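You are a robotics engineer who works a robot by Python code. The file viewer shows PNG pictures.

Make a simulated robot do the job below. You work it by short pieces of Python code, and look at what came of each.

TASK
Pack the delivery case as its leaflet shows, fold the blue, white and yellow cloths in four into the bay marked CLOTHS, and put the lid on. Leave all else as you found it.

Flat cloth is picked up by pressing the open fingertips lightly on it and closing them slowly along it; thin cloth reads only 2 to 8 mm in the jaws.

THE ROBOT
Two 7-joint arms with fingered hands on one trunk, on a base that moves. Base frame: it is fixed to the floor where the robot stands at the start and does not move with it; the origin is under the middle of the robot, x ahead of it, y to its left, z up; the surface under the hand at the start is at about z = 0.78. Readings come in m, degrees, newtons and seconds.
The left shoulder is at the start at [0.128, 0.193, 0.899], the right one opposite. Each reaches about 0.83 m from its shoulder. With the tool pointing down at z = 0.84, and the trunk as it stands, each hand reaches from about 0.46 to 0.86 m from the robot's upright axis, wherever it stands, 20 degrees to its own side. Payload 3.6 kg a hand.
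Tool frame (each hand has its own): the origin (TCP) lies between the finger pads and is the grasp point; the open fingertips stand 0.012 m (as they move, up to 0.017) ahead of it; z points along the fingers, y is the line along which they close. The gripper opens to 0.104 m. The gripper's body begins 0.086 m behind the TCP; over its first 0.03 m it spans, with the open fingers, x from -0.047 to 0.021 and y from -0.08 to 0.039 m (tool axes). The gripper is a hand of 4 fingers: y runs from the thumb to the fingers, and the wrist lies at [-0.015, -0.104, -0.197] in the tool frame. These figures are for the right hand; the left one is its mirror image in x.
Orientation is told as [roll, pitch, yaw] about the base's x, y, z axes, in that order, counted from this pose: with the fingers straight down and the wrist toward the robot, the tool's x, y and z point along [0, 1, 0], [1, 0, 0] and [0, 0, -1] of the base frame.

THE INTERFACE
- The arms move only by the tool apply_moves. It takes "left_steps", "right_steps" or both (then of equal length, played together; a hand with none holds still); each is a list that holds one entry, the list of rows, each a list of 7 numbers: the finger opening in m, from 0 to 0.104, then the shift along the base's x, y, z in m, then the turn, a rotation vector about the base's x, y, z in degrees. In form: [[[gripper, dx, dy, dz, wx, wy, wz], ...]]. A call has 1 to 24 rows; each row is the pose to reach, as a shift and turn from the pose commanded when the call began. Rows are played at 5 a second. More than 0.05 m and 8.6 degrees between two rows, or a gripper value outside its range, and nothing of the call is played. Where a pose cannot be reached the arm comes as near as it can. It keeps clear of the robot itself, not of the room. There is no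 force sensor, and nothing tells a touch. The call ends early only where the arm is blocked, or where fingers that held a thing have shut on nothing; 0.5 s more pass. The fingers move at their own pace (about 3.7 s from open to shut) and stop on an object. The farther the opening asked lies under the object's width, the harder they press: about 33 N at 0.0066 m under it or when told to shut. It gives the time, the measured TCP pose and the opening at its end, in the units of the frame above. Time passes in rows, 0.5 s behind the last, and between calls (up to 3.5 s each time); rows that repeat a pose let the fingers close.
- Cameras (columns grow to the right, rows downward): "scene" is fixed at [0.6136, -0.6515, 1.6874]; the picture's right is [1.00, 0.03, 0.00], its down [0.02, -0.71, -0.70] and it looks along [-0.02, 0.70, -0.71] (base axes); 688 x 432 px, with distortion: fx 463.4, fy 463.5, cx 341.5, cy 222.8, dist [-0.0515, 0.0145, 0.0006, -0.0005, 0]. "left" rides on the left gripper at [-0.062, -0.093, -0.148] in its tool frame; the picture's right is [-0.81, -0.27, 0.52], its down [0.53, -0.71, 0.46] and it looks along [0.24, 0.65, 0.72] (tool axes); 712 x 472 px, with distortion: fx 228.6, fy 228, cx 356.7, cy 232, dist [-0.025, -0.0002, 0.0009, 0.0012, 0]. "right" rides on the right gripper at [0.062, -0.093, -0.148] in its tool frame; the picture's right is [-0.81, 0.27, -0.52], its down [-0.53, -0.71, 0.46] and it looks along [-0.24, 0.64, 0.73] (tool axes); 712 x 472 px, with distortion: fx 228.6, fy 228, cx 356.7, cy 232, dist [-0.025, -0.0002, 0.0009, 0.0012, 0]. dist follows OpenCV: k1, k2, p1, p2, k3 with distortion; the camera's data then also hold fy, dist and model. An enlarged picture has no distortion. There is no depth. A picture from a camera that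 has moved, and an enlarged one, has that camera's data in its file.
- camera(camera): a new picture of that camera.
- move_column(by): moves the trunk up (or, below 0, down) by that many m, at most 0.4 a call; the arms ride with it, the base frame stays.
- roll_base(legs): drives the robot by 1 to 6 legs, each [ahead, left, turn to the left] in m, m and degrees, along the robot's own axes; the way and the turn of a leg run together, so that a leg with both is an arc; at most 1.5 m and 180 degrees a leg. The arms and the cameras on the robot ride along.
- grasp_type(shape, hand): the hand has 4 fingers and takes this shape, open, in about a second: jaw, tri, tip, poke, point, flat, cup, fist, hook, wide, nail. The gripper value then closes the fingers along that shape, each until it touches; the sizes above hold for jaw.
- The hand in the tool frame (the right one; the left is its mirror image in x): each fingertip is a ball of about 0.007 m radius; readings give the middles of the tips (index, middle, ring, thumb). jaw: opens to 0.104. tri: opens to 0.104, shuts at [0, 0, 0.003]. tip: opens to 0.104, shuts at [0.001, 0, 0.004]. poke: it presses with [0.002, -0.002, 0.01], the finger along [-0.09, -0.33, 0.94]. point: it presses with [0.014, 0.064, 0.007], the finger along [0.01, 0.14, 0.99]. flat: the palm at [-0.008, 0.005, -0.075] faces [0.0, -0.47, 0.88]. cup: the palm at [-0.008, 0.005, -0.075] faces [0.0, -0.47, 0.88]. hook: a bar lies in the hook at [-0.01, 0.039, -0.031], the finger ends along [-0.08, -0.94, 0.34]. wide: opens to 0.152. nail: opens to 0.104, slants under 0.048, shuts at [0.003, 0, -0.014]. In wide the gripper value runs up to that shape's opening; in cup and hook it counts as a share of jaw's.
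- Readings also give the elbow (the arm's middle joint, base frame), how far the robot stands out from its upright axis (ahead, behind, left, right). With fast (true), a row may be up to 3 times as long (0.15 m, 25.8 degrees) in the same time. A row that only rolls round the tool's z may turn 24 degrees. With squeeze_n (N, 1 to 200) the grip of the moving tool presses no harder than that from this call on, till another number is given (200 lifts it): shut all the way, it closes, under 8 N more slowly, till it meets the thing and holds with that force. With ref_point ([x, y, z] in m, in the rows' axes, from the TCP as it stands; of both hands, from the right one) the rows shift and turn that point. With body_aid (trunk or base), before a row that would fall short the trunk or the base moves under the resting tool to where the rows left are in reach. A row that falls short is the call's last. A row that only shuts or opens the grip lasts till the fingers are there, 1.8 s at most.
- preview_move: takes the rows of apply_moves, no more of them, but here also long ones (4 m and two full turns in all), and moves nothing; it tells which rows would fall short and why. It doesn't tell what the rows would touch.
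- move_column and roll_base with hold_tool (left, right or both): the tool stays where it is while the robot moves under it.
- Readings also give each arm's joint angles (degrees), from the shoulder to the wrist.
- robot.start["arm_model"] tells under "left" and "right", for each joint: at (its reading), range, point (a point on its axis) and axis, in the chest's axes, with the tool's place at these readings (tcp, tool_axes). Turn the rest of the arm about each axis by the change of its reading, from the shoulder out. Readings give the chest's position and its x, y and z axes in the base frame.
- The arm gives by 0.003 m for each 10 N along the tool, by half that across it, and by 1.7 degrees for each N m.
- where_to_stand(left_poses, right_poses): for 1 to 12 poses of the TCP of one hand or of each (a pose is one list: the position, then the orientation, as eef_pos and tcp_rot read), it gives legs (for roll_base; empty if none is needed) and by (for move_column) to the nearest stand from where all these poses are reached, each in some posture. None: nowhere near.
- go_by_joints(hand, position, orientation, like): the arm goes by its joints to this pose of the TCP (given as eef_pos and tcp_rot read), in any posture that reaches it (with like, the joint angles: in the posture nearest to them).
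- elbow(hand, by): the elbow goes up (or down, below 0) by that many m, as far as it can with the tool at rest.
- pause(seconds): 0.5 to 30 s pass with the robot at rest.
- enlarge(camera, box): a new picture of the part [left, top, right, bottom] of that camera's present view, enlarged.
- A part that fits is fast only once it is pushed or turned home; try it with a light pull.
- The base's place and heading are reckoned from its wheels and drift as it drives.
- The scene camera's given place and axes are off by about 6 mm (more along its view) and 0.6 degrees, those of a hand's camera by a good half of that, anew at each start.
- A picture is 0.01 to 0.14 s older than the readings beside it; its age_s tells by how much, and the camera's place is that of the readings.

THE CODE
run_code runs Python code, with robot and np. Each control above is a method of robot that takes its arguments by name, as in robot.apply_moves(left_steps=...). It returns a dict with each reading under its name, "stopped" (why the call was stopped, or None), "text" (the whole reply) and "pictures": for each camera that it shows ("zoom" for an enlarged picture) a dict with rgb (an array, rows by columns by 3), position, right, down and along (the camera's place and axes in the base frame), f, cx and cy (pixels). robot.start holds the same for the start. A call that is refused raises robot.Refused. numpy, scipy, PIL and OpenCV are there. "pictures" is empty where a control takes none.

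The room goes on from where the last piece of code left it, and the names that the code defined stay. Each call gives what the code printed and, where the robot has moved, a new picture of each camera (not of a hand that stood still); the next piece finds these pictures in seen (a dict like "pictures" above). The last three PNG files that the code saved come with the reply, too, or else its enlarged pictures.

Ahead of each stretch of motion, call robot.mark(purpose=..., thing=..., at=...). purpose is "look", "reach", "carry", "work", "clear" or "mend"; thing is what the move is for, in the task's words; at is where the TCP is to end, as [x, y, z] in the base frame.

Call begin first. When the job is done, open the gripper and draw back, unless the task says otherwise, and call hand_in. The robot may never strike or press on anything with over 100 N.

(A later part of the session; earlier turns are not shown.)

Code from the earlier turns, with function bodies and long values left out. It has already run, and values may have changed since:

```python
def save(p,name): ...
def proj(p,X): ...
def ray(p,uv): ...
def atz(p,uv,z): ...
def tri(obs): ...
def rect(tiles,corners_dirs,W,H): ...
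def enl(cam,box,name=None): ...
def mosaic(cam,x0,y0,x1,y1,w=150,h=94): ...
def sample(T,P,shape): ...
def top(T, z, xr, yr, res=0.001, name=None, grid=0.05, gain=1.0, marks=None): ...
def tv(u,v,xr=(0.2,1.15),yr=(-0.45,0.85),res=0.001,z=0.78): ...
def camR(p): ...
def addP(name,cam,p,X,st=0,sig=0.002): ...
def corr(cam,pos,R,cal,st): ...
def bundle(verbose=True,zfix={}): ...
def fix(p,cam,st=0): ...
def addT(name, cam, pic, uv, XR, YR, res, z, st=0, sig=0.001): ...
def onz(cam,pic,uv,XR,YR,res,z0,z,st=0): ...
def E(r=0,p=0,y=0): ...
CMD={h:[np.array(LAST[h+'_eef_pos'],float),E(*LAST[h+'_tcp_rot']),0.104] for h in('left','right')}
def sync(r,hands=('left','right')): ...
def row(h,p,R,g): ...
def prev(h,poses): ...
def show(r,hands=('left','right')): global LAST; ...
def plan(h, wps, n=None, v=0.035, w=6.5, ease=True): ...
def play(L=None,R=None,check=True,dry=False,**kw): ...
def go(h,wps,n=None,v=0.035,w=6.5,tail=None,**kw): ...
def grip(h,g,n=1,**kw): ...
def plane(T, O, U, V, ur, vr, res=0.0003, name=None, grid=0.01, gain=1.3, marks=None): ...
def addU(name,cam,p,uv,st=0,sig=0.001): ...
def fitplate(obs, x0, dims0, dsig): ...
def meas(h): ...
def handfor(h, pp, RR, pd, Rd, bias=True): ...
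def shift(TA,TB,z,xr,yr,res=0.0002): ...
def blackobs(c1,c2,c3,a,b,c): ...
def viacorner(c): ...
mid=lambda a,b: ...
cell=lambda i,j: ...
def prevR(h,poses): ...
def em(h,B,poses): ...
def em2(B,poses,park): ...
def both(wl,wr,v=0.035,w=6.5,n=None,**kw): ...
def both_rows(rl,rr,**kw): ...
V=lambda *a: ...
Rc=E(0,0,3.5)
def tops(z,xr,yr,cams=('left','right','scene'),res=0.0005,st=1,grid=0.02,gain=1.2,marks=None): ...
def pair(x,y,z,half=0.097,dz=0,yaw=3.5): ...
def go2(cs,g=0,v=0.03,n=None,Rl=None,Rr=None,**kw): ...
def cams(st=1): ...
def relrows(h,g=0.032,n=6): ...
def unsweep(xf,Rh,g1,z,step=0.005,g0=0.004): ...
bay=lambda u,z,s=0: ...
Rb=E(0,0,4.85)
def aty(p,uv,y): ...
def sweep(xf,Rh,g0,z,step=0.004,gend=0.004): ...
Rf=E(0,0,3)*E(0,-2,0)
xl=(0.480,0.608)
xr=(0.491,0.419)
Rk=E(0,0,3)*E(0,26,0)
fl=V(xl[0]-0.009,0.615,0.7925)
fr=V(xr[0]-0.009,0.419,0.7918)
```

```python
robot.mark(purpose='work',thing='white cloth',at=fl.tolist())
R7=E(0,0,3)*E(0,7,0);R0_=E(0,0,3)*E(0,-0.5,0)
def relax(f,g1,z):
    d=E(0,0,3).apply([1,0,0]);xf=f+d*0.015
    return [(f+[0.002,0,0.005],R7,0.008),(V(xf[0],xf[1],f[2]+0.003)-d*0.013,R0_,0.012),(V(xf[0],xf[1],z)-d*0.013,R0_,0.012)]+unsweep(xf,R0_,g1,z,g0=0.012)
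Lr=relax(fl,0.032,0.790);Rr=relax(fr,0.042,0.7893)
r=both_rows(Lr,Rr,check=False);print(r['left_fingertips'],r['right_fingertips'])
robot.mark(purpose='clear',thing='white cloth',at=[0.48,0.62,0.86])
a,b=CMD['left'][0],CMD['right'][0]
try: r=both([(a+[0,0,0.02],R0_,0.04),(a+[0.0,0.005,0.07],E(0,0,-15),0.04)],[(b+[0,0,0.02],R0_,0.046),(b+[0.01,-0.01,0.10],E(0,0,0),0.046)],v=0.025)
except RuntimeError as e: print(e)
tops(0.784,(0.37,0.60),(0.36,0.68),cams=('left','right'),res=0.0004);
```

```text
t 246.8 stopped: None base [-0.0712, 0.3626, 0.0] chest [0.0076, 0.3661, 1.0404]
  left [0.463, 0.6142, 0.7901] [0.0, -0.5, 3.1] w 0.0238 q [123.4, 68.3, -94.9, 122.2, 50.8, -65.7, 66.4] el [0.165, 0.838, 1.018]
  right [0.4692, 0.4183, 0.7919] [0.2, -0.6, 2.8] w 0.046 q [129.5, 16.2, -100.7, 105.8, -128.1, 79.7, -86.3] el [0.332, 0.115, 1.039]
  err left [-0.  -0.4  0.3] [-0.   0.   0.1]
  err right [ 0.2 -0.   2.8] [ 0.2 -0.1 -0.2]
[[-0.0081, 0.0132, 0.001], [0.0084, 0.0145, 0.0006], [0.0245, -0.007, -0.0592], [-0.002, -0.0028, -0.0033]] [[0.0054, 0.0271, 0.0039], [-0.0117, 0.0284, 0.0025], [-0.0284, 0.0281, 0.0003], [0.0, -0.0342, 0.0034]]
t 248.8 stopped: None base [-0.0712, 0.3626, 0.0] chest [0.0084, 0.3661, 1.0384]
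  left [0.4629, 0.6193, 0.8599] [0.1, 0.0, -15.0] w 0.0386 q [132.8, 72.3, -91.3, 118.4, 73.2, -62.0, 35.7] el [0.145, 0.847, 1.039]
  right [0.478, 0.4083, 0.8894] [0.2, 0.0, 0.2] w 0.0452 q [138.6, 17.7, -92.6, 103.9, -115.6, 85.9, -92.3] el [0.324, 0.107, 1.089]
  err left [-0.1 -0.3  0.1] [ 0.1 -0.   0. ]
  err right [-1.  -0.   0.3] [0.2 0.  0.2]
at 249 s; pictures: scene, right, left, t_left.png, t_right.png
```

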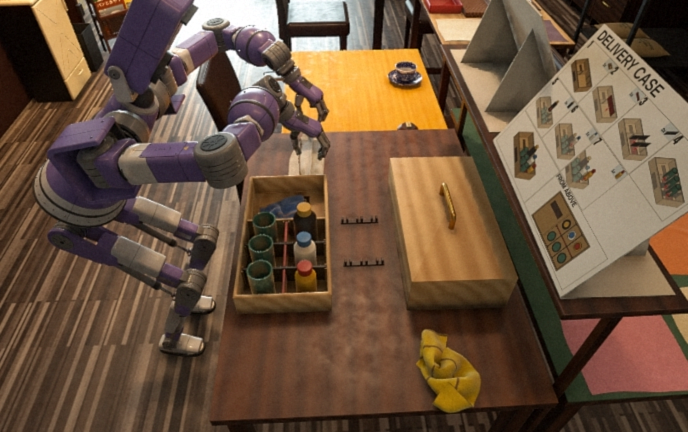

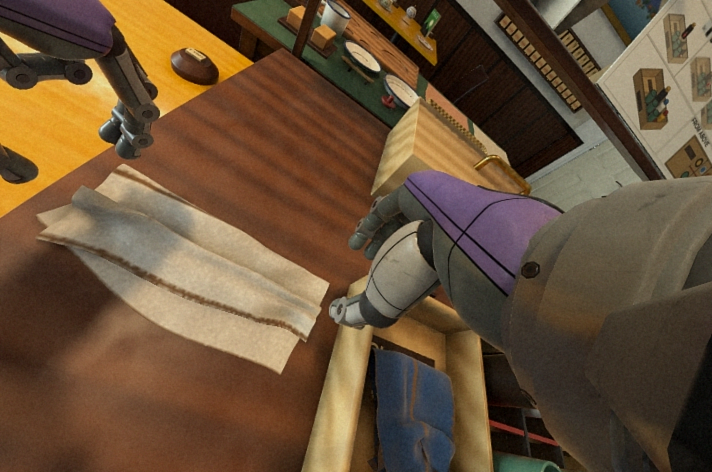

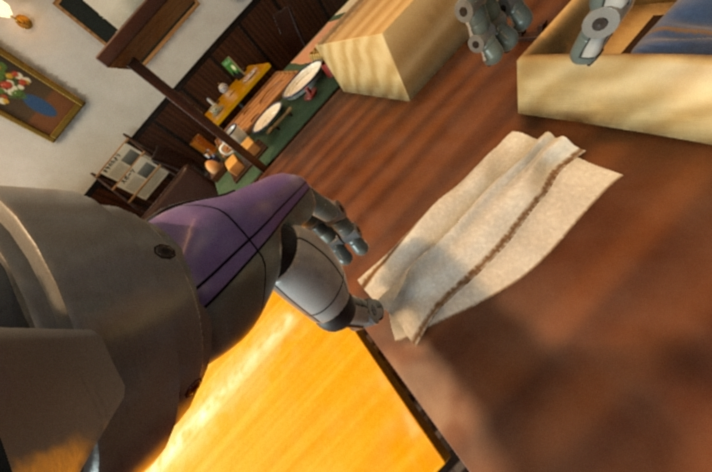

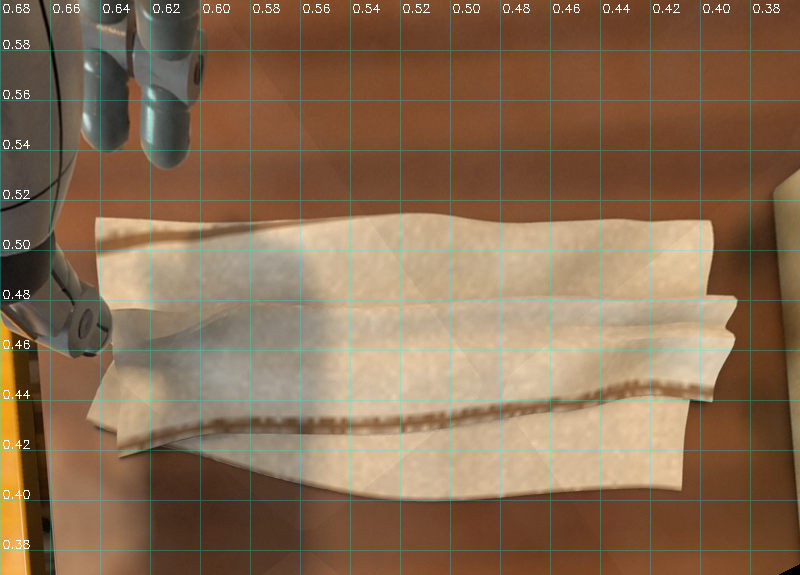

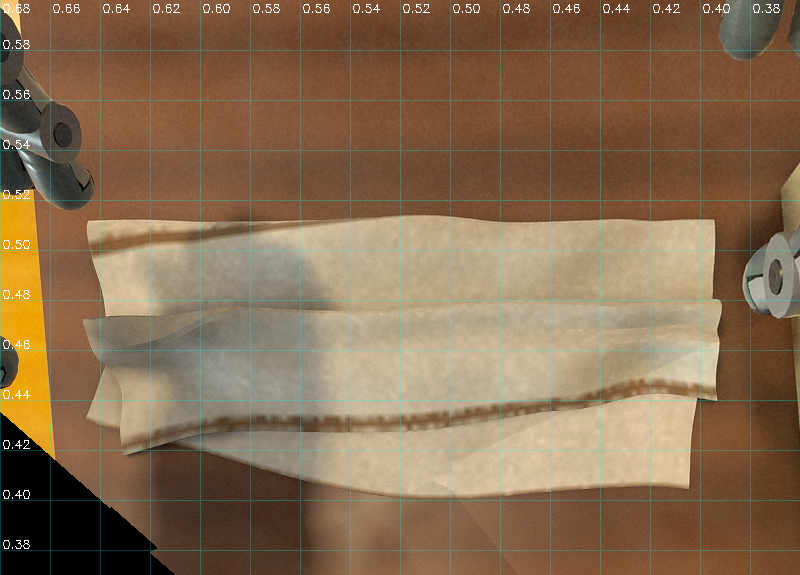

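```python
enl('left',[335,250,475,360],'a1.png');enl('right',[20,150,170,270],'a2.png');enl('left',[480,110,640,220],'a3.png');
```

```text
at 249 s; pictures: a1.png, a2.png, a3.png
```

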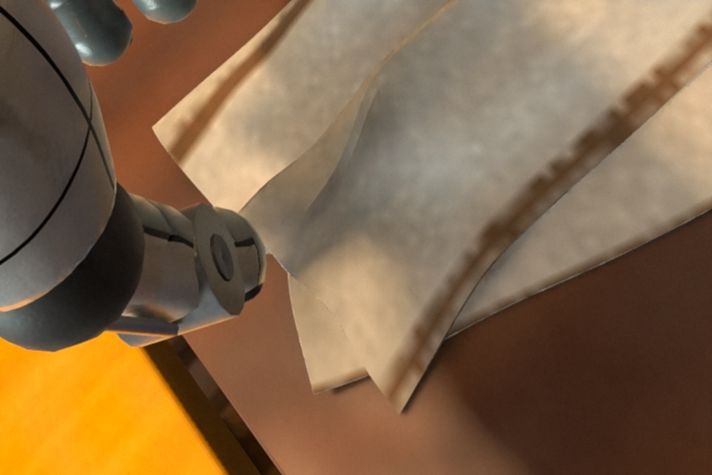

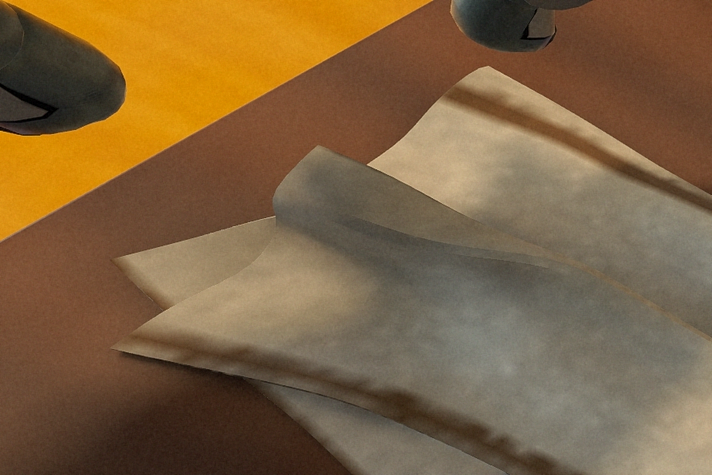

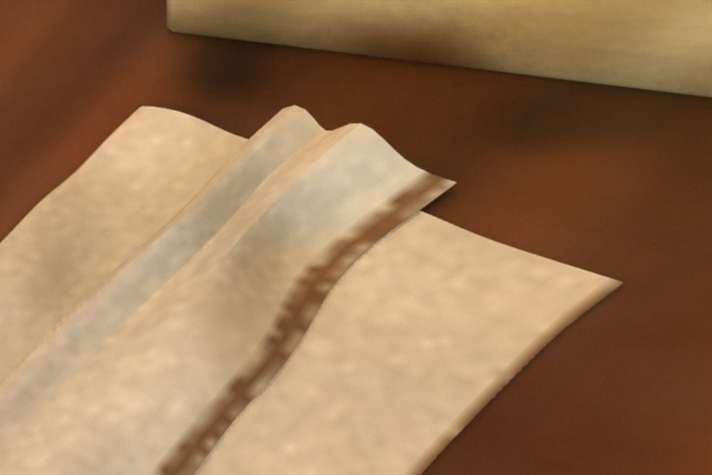

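```python
Rm_=E(0,0,1)*E(0,-1.5,0)
def unsweep(xf,Rh,g1,z,step=0.005,g0=0.004):
    d=Rh.apply([1,0,0]);d[2]=0;d/=np.linalg.norm(d);return [(np.array([xf[0],xf[1],z])-d*(g/2+0.007),Rh,float(g)) for g in list(np.arange(g0+step,g1-0.002,step))+[g1]]
def stance(xf,Rh,g,z):
    d=Rh.apply([1,0,0]);d[2]=0;d/=np.linalg.norm(d);return np.array([xf[0],xf[1],z])-d*(g/2+0.007)
xl=(0.497,0.60);xr=(0.498,0.445);gl0,gr0=0.044,0.031
pl=stance(xl,Rm_,gl0,0.7892);pr=stance(xr,Rm_,gr0,0.7886)
robot.mark(purpose='work',thing='white cloth',at=pl.tolist())
wl=[(pl+[0,0,0.02],Rm_,gl0)];wr=[(pr+[0,0,0.02],Rm_,gr0)]
N=max(len(plan('left',wl)),len(plan('right',wr)))
L=plan('left',wl,N)+[(pl+[0,0,z],Rm_,gl0) for z in(0.009,0.003,0)]+unsweep(xl,Rm_,0.072,0.7892,step=0.0035,g0=gl0)
Rr=plan('right',wr,N)+[(pr+[0,0,z],Rm_,gr0) for z in(0.009,0.003,0)]+unsweep(xr,Rm_,0.072,0.7886,step=0.005,g0=gr0)
r=both_rows(L,Rr);print(r['left_fingertips'],r['right_fingertips'])
a,b=CMD['left'][0],CMD['right'][0]
robot.mark(purpose='clear',thing='white cloth',at=[0.46,0.62,0.85])
try: r=both([(a+[0,0,0.02],Rm_,0.072),(a+[0.0,0.01,0.065],E(0,0,-20),0.072)],[(b+[0,0,0.02],Rm_,0.072),(b+[0.02,-0.03,0.11],E(0,0,0),0.072)],v=0.025)
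except RuntimeError as e: print(e)
tops(0.784,(0.37,0.60),(0.36,0.68),cams=('left','right'),res=0.0004);
```

```text
t 252.4 stopped: None base [-0.0712, 0.3626, 0.0] chest [0.0076, 0.3659, 1.0391]
  left [0.4542, 0.5981, 0.7927] [0.1, -1.3, 0.8] w 0.0772 q [125.3, 67.8, -96.7, 125.2, 49.8, -66.0, 67.9] el [0.168, 0.837, 1.021]
  right [0.4547, 0.4444, 0.7912] [0.0, -1.1, 1.1] w 0.0768 q [130.0, 10.9, -101.1, 104.8, -127.7, 82.9, -81.2] el [0.336, 0.143, 1.04]
  err left [ 0.2 -1.1  3.5] [ 0.1  0.2 -0.2]
  err right [-0.3  0.2  2.6] [-0.   0.4  0.1]
[[-0.0095, 0.043, 0.0045], [0.0096, 0.043, 0.0035], [0.0249, -0.0079, -0.0551], [0.0, -0.0491, 0.0029]] [[0.006, 0.0431, 0.0037], [-0.0116, 0.0426, 0.0034], [-0.028, 0.0438, 0.0004], [0.0005, -0.0513, 0.0027]]
t 254.4 stopped: None base [-0.0712, 0.3626, 0.0] chest [0.0082, 0.3663, 1.039]
  left [0.4541, 0.6092, 0.8548] [0.0, 0.0, -20.1] w 0.0725 q [131.0, 72.8, -90.3, 119.6, 75.0, -60.2, 31.1] el [0.143, 0.849, 1.036]
  right [0.474, 0.4137, 0.8985] [0.0, 0.1, 0.1] w 0.0733 q [139.6, 16.7, -92.0, 103.5, -114.3, 87.0, -92.2] el [0.324, 0.113, 1.096]
  err left [ 0.1 -0.   0.6] [ 0.  -0.  -0.1]
  err right [-1.  -0.5 -0.1] [-0.   0.1  0.1]
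at 254 s; pictures: scene, right, left, t_left.png, t_right.png
```

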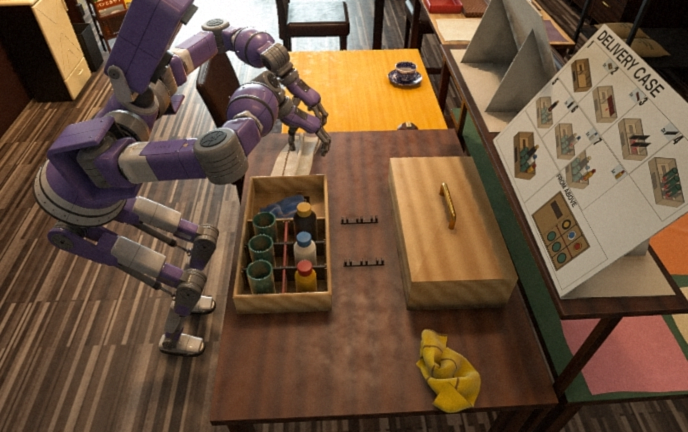

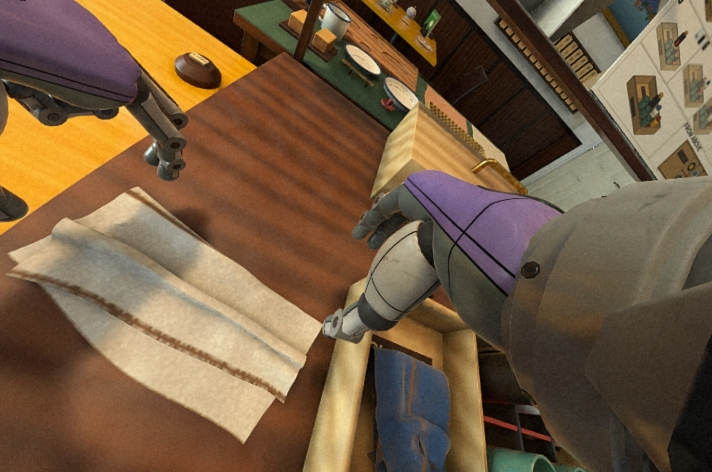

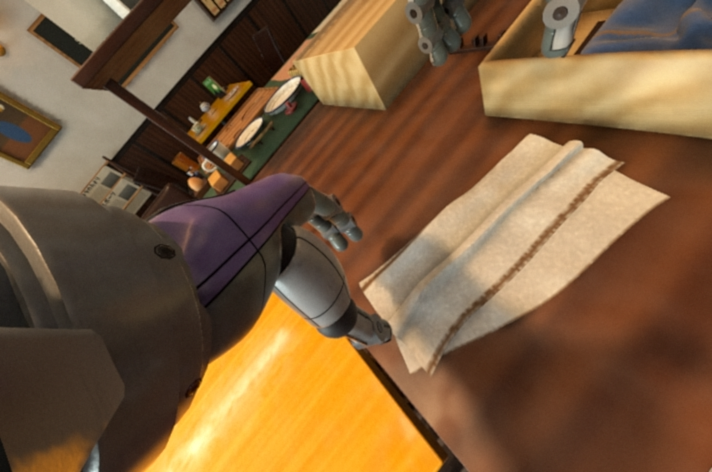

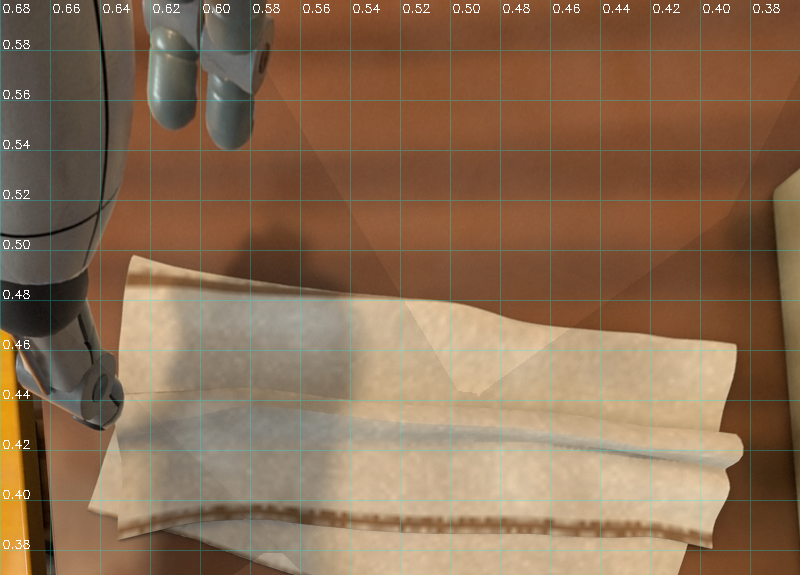

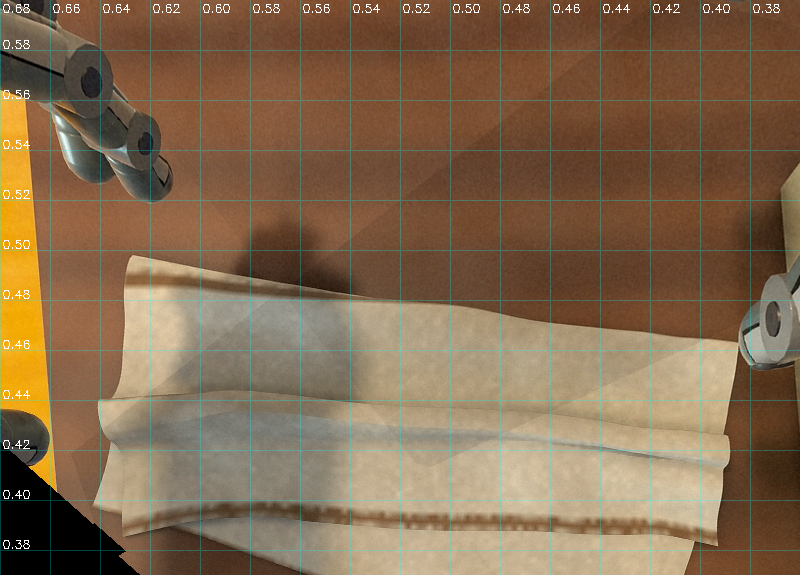

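```python
tops(0.784,(0.31,0.53),(0.36,0.68),cams=('left','right'),res=0.0004);enl('left',[500,120,680,240],'a3.png');
```

```text
at 254 s; pictures: t_left.png, t_right.png, a3.png
```

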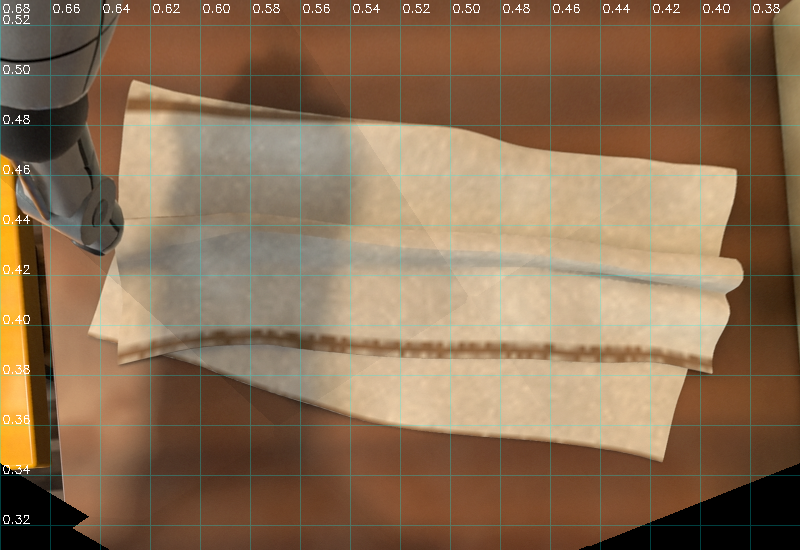

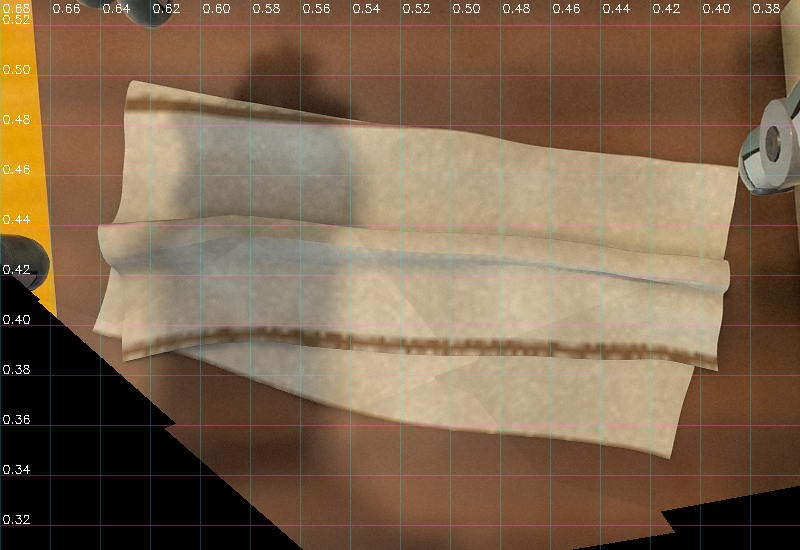

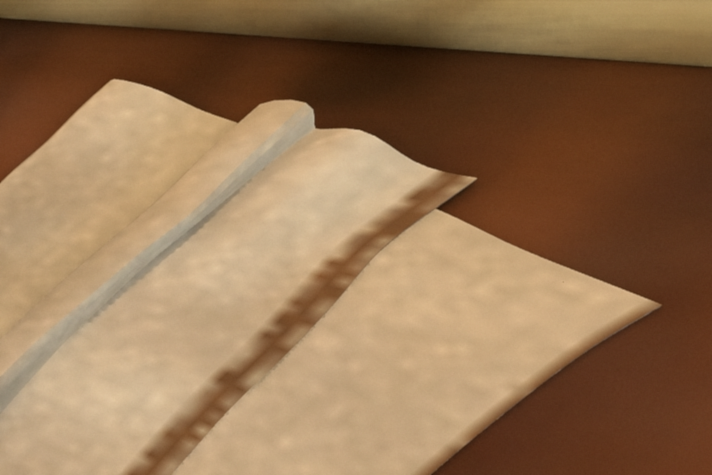

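```python
Rm_=E(0,0,-8)*E(0,0.5,0);xr=(0.453,0.447);g0=0.041
pr=stance(xr,Rm_,g0,0.7875)
robot.mark(purpose='mend',thing='white cloth',at=pr.tolist())
Rr=plan('right',[(pr+[0,0,0.02],Rm_,g0)],n=6)+[(pr+[0,0,z],Rm_,g0) for z in(0.009,0.003,0)]+unsweep(xr,Rm_,0.07,0.7875,step=0.004,g0=g0)
r=play(R=Rr);print(r['right_fingertips'])
enl('left',[470,60,712,260],'a3.png');enl('right',[130,200,430,460],'a2.png');
```

```text
t 258.0 stopped: None base [-0.0712, 0.3626, 0.0] chest [0.0075, 0.3661, 1.0391]
  right [0.4107, 0.4534, 0.792] [0.0, 0.2, -8.2] w 0.0593 q [130.1, 6.0, -100.2, 108.3, -123.9, 93.4, -67.5] el [0.338, 0.17, 1.041]
  err right [-0.7  0.6  4.5] [-0.  -0.3 -0.2]
[[0.0059, 0.0375, 0.0042], [-0.0108, 0.0372, 0.003], [-0.0283, 0.038, -0.0002], [0.0, -0.0337, 0.003]]
at 258 s; pictures: scene, right, a3.png, a2.png
```

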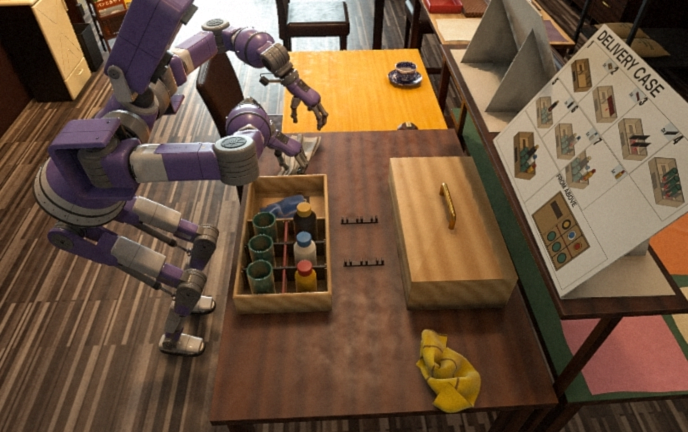

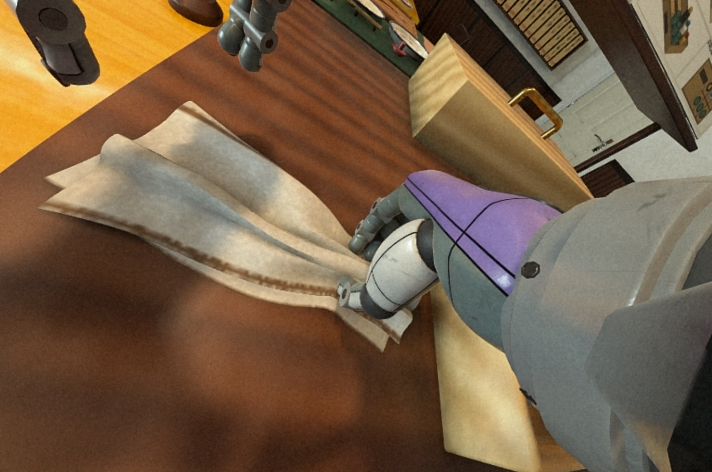

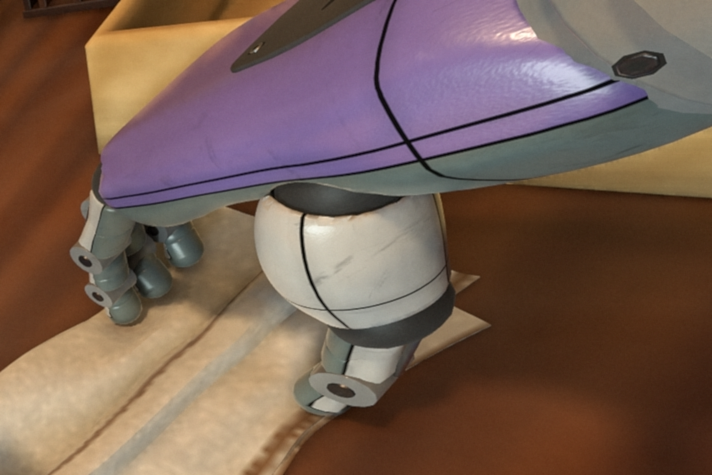

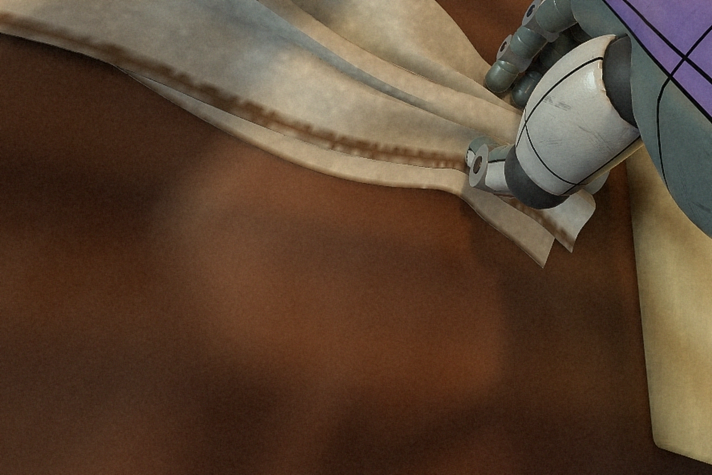

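```python
robot.mark(purpose='reach',thing='white cloth',at=[0.44,0.60,0.79])
b=CMD['right'][0]
Rr=plan('right',[(b+[0,0,0.025],None,0.07),(V(0.45,0.38,0.93),E(0,0,0),0.07),(V(0.47,0.25,1.01),None,0.07),(V(0.45,0.03,1.02),(0,0,0),0.07)],v=0.04)
L=plan('left',[(V(0.44,0.605,0.85),E(0,0,-92),0.045)],n=len(Rr))
r=play(L=L,R=Rr)
tops(0.784,(0.31,0.53),(0.36,0.68),cams=('left',),res=0.0004);enl('left',[280,190,520,420],'a3.png');enl('scene',[250,115,340,185],'a2.png');
```

```text
t 262.4 stopped: None base [-0.0712, 0.3626, 0.0] chest [0.0078, 0.3661, 1.0401]
  left [0.4397, 0.6048, 0.8506] [0.3, -0.1, -92.1] w 0.0445 q [126.5, 62.7, -86.5, 91.8, 123.6, -76.9, -66.2] el [0.192, 0.823, 1.03]
  right [0.4491, 0.0292, 1.0198] [0.0, 0.0, -0.1] w 0.0718 q [147.1, 73.7, -78.2, 106.9, -95.6, 87.7, -147.0] el [0.131, -0.118, 1.074]
  err left [-0.3 -0.2  0.6] [-0.1 -0.3 -0.1]
  err right [-0.9 -0.8 -0.2] [ 0.   0.  -0.1]
at 262 s; pictures: scene, right, left, t_left.png, a3.png, a2.png
```

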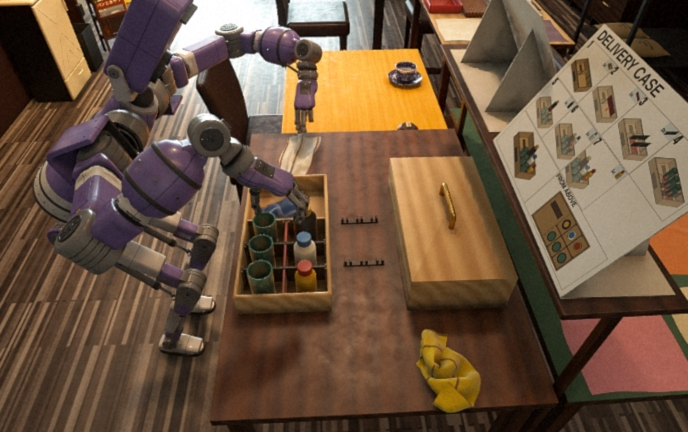

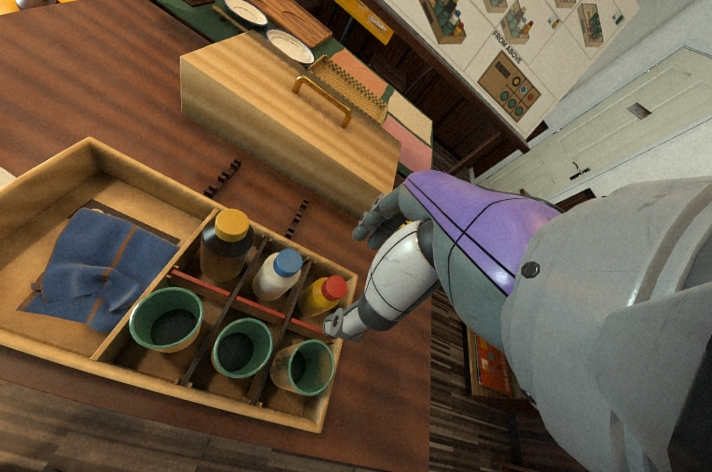

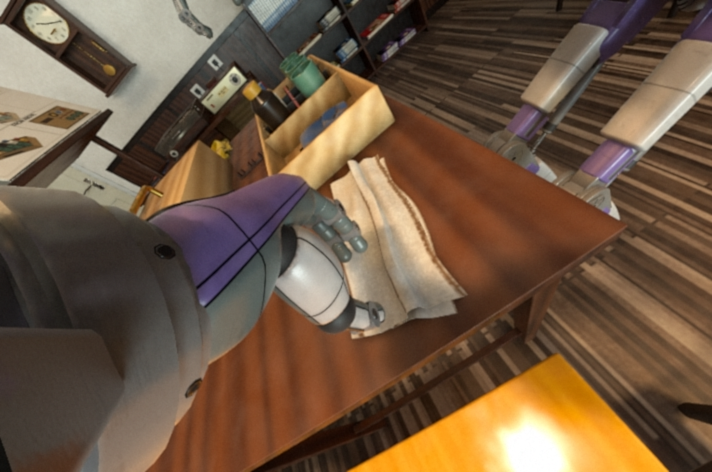

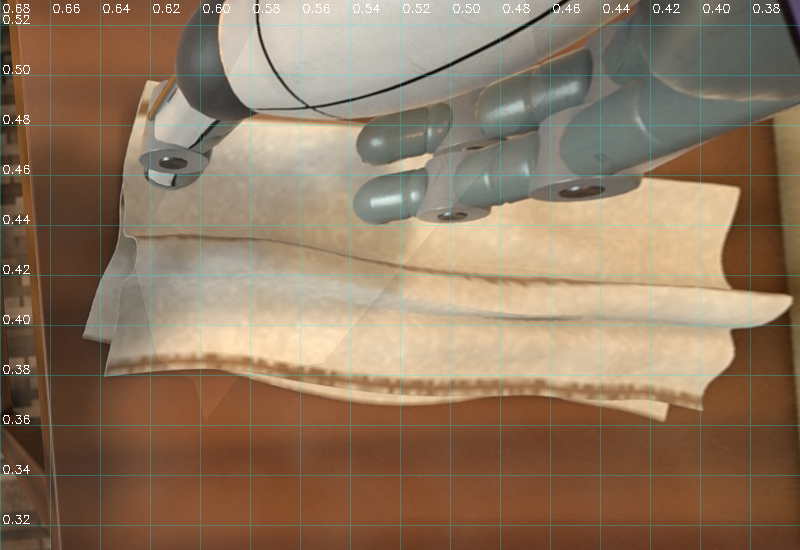

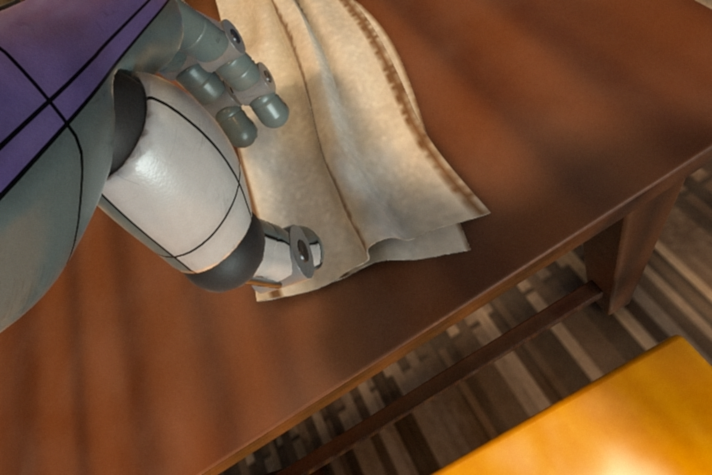

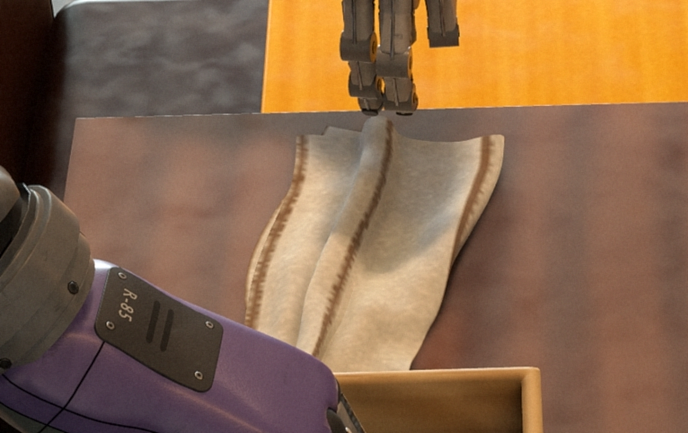

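```python
Rs=E(0,0,-98)*E(0,-1.5,0);xf=(0.427,0.563)
p0,rows=sweep(xf,Rs,0.041,0.7885)
L=plan('left',[(p0+[0,0,0.03],Rs,0.041)],n=3)+[(p0+[0,0,z],Rs,0.041) for z in(0.018,0.009,0.003,0)]
r=play(L=L+rows,squeeze_n=20);print(r['left_fingertips'])
enl('left',[270,200,470,400],'a1.png');enl('scene',[260,115,340,180],'a3.png');
```

```text
t 266.2 stopped: None base [-0.0712, 0.3626, 0.0] chest [0.0075, 0.3661, 1.0401]
  left [0.4285, 0.5722, 0.7915] [0.1, -1.5, -97.8] w 0.0059 q [119.8, 59.9, -88.5, 93.8, 122.7, -70.8, -71.6] el [0.204, 0.815, 1.008]
  err left [0.2 0.3 3. ] [-0.  -0.1  0.2]
[[-0.0079, 0.0078, 0.0027], [0.0081, 0.0072, 0.0021], [0.025, -0.0044, -0.0663], [-0.001, -0.0048, 0.0011]]
at 266 s; pictures: scene, left, a1.png, a3.png
```

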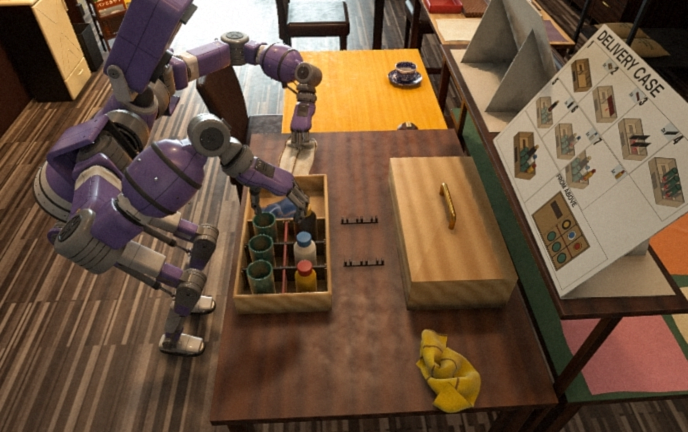

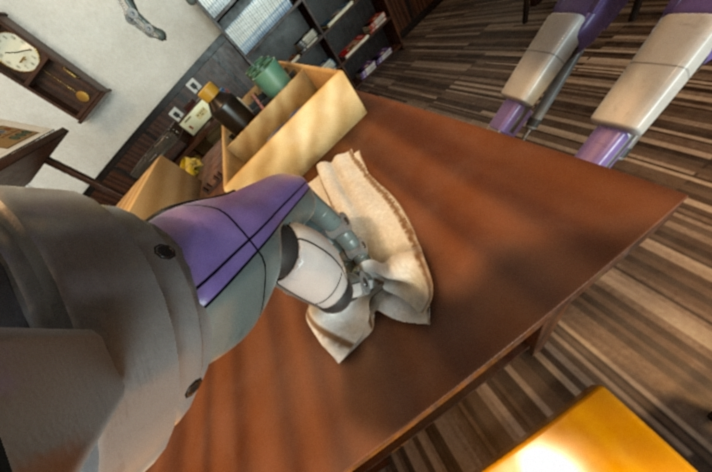

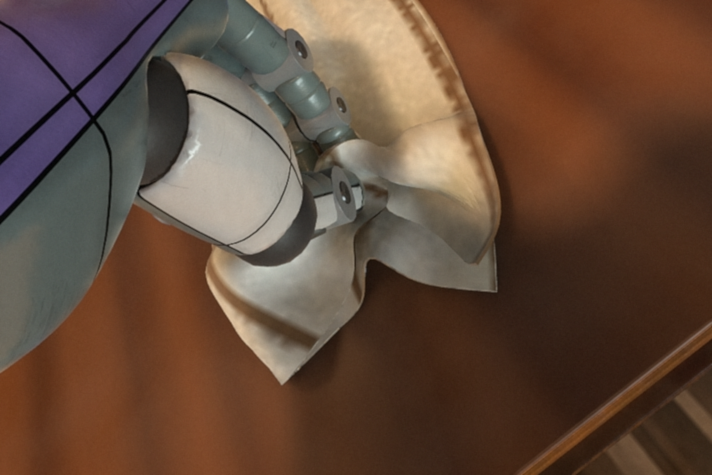

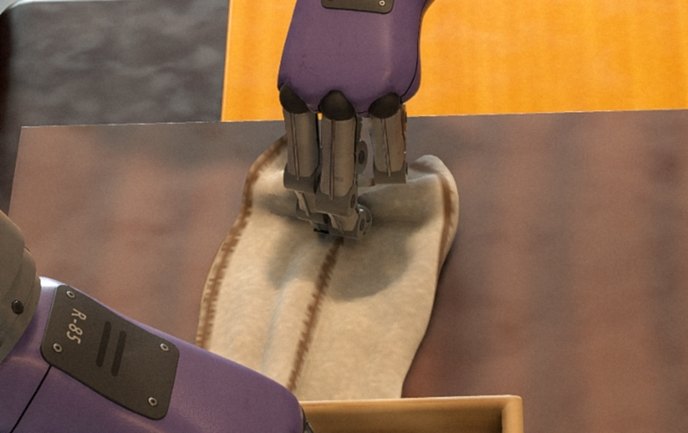

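```python
robot.mark(purpose='carry',thing='white cloth',at=[0.42,0.47,1.02])
p=CMD['left'][0];Rs0=E(0,0,-98)
r=go('left',[(p+[0,-0.003,0.025],Rs0,0),(V(0.422,0.54,0.90),Rs0,0),(V(0.42,0.49,1.015),E(0,0,-85),0)],v=0.022);print(r['left_fingertips'])
enl('scene',[240,70,360,200],'a1.png');enl('left',[270,200,470,400],'a3.png');
```

```text
t 269.8 stopped: None base [-0.0712, 0.3626, 0.0] chest [0.0078, 0.3661, 1.0404]
  left [0.42, 0.4898, 1.0152] [0.2, 0.1, -85.1] w 0.0043 q [145.3, 50.2, -81.9, 96.5, 125.9, -79.7, -33.4] el [0.232, 0.781, 1.104]
  err left [ 0.  -0.2  0.2] [ 0.1 -0.2 -0.1]
[[-0.0087, 0.0088, 0.0042], [0.0096, 0.0066, 0.0022], [0.025, -0.0044, -0.0663], [-0.0019, -0.0053, 0.0012]]
at 270 s; pictures: scene, left, a1.png, a3.png
```

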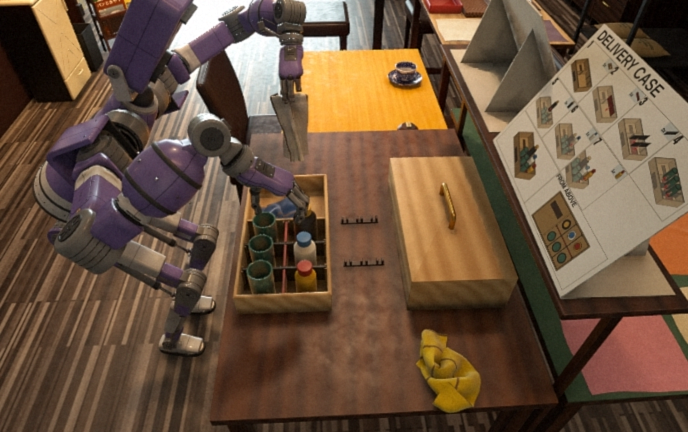

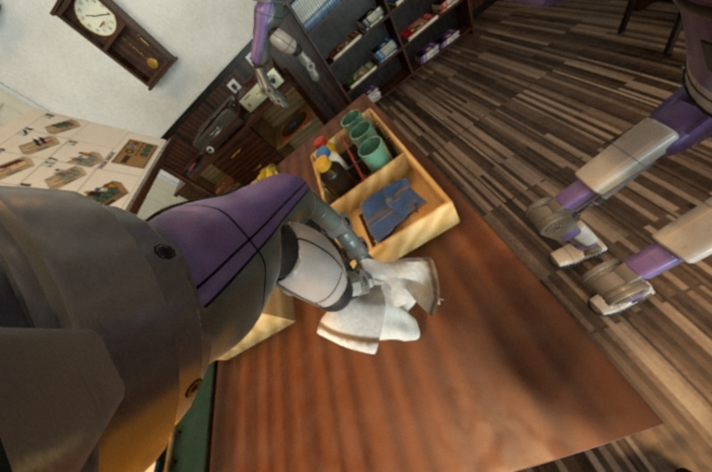

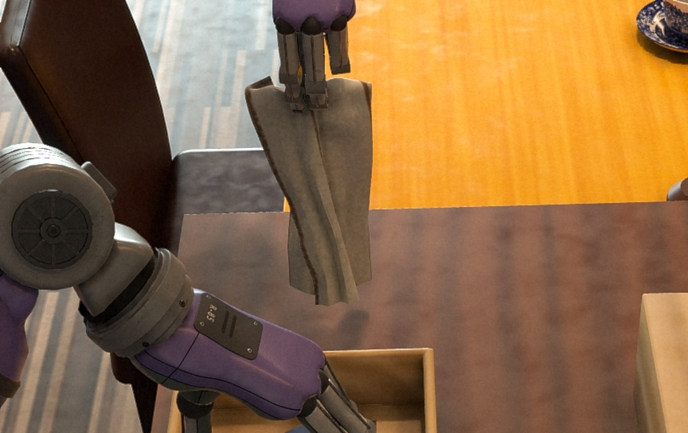

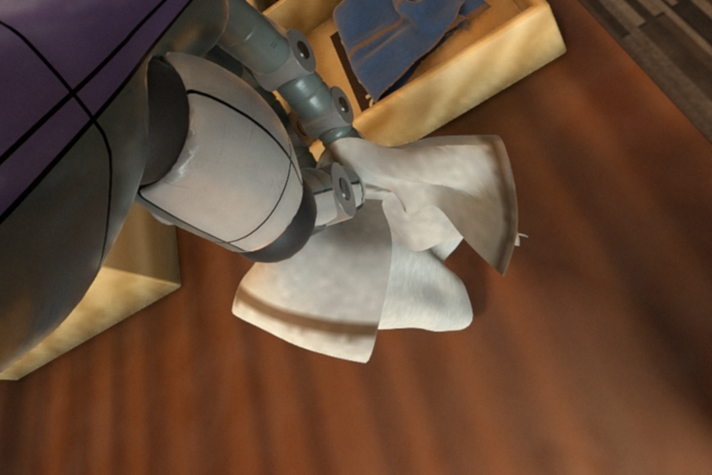

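```python
w1=[(V(0.42,0.42,1.06),E(0,0,-55),0),(bay(-0.05,1.07,0.03),E(0,0,-10),0),(bay(-0.068,1.045,-0.005),Rb,0)]
r=go('left',w1,v=0.028,w=7)
zr_=enl('right',[0,130,200,400],'a1.png');zl_=enl('left',[300,220,500,400],'a2.png')
```

```text
t 275.1 stopped: None base [-0.0712, 0.3626, 0.0] chest [0.0079, 0.366, 1.0399]
  left [0.3605, 0.2578, 1.0448] [0.2, -0.1, 4.7] w 0.0043 q [155.8, 2.6, -76.7, 99.8, 84.8, -106.9, 99.1] el [0.293, 0.545, 1.187]
  err left [ 0.1 -0.1 -0.2] [ 0.2 -0.1 -0.1]
at 275 s; pictures: scene, left, a1.png, a2.png
```

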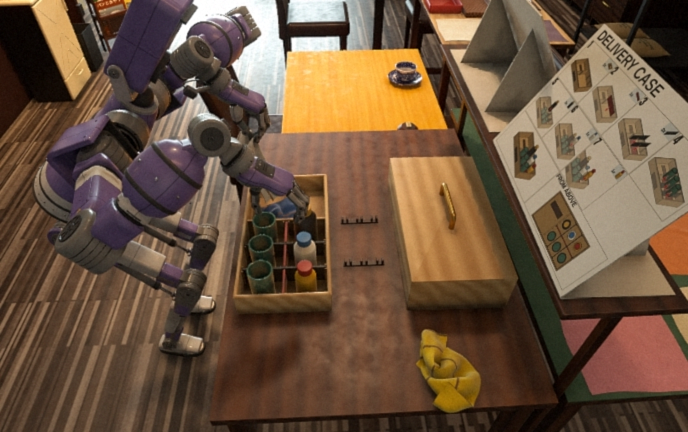

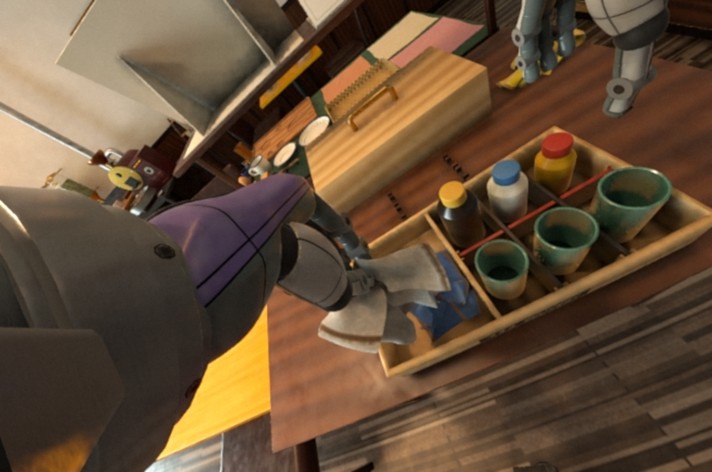

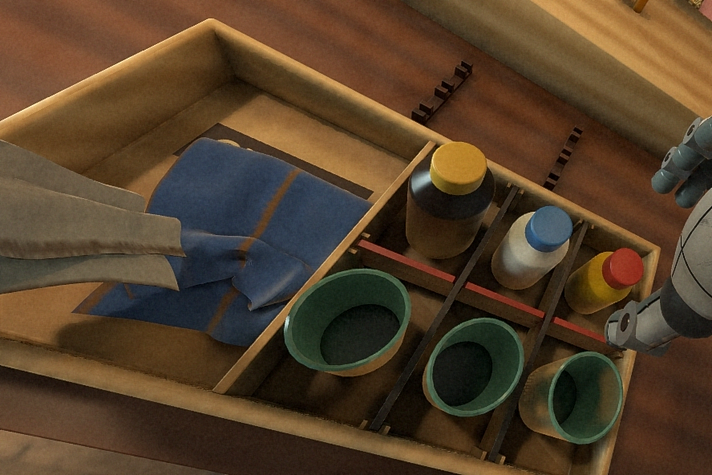

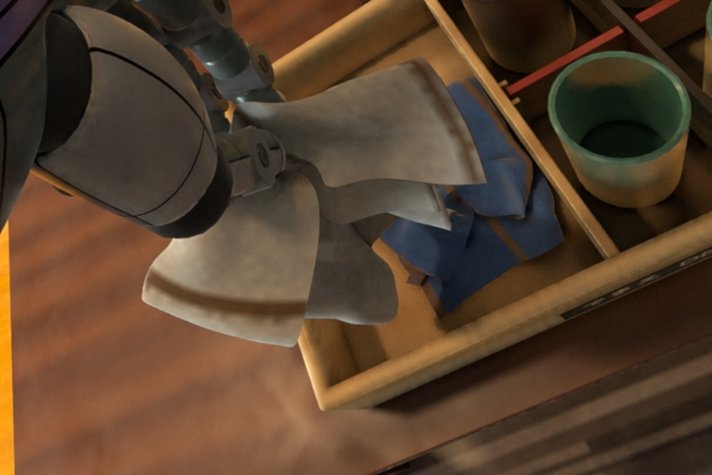

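```python
robot.mark(purpose='work',thing='white cloth',at=bay(0.055,0.885).tolist())
s=-0.008
r=go('left',[(bay(-0.07,1.015,s),Rb,0),(bay(-0.05,0.998,s),Rb,0),(bay(-0.015,0.982,s),Rb,0),(bay(0.022,0.952,s),Rb,0),(bay(0.05,0.915,s),Rb,0),(bay(0.06,0.883,s),Rb,0)],v=0.018)
zr_=enl('right',[0,130,200,400],'a1.png');tops(0.81,(0.30,0.56),(0.16,0.38),res=0.0004,cams=('left','right'));
```

```text
t 279.0 stopped: None base [-0.0712, 0.3626, 0.0] chest [0.0081, 0.3662, 1.0396]
  left [0.4884, 0.2657, 0.8827] [0.2, 0.0, 5.0] w 0.0043 q [138.2, 4.6, -93.9, 90.7, 64.6, -88.0, 92.0] el [0.331, 0.555, 1.089]
  err left [ 0.2 -0.  -0.3] [0.2 0.  0.1]
at 279 s; pictures: scene, left, a1.png, t_left.png, t_right.png
```

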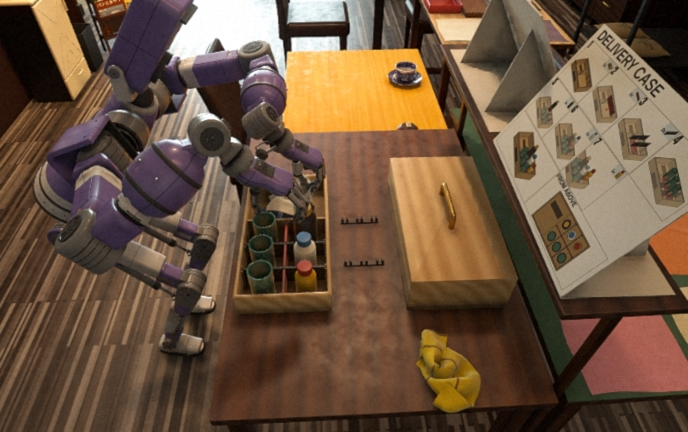

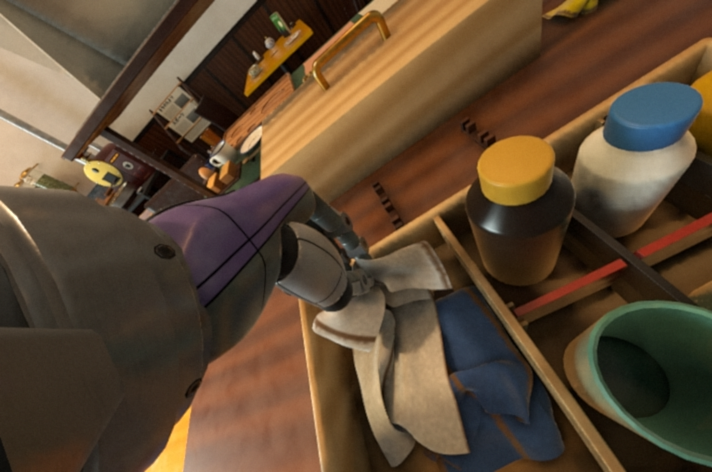

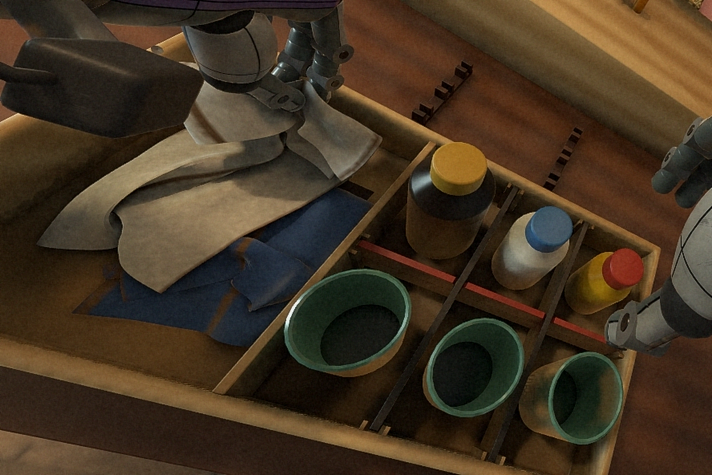

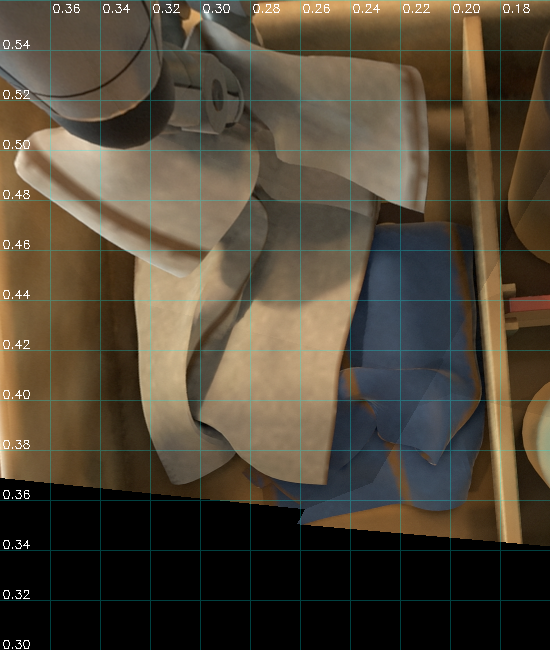

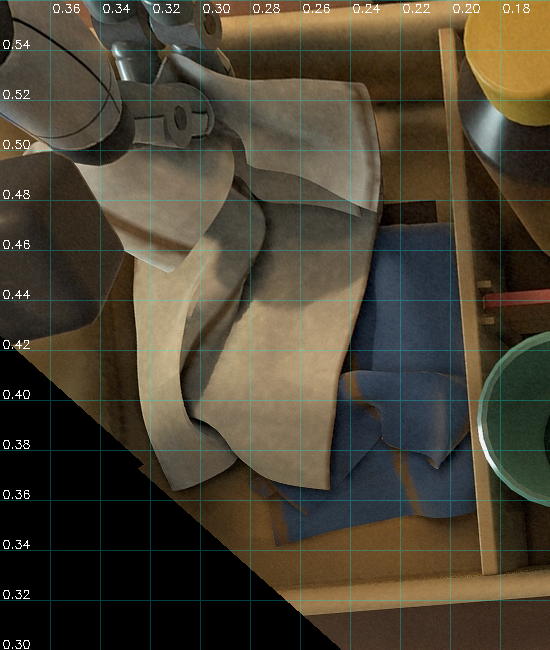

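```python
Rb2=E(0,0,-2);xf=(0.436,0.277);pf=stance(xf,Rb2,0.004,0.812)
robot.mark(purpose='work',thing='white cloth',at=pf.tolist())
Rk=Rb2*E(0,14,0)
r=go('left',[(pf+[0.02,-0.004,0.062],Rb2*E(0,8,0),0),(pf+[-0.01,0,0.042],Rk,0),(pf+[-0.004,0,0.018],Rb2*E(0,8,0),0),(pf,Rb2,0)],v=0.016)
zr_=enl('right',[0,130,200,400],'a1.png');zl_=enl('left',[270,190,500,420],'a2.png')
```

```text
t 281.7 stopped: None base [-0.0712, 0.3626, 0.0] chest [0.0079, 0.3662, 1.0403]
  left [0.4268, 0.2773, 0.812] [-0.1, 0.0, -1.9] w 0.0043 q [132.6, 9.3, -99.4, 108.4, 56.3, -85.8, 101.0] el [0.335, 0.581, 1.057]
  err left [-0.2 -0.   0. ] [-0.1  0.   0.1]
at 282 s; pictures: scene, left, a1.png, a2.png
```

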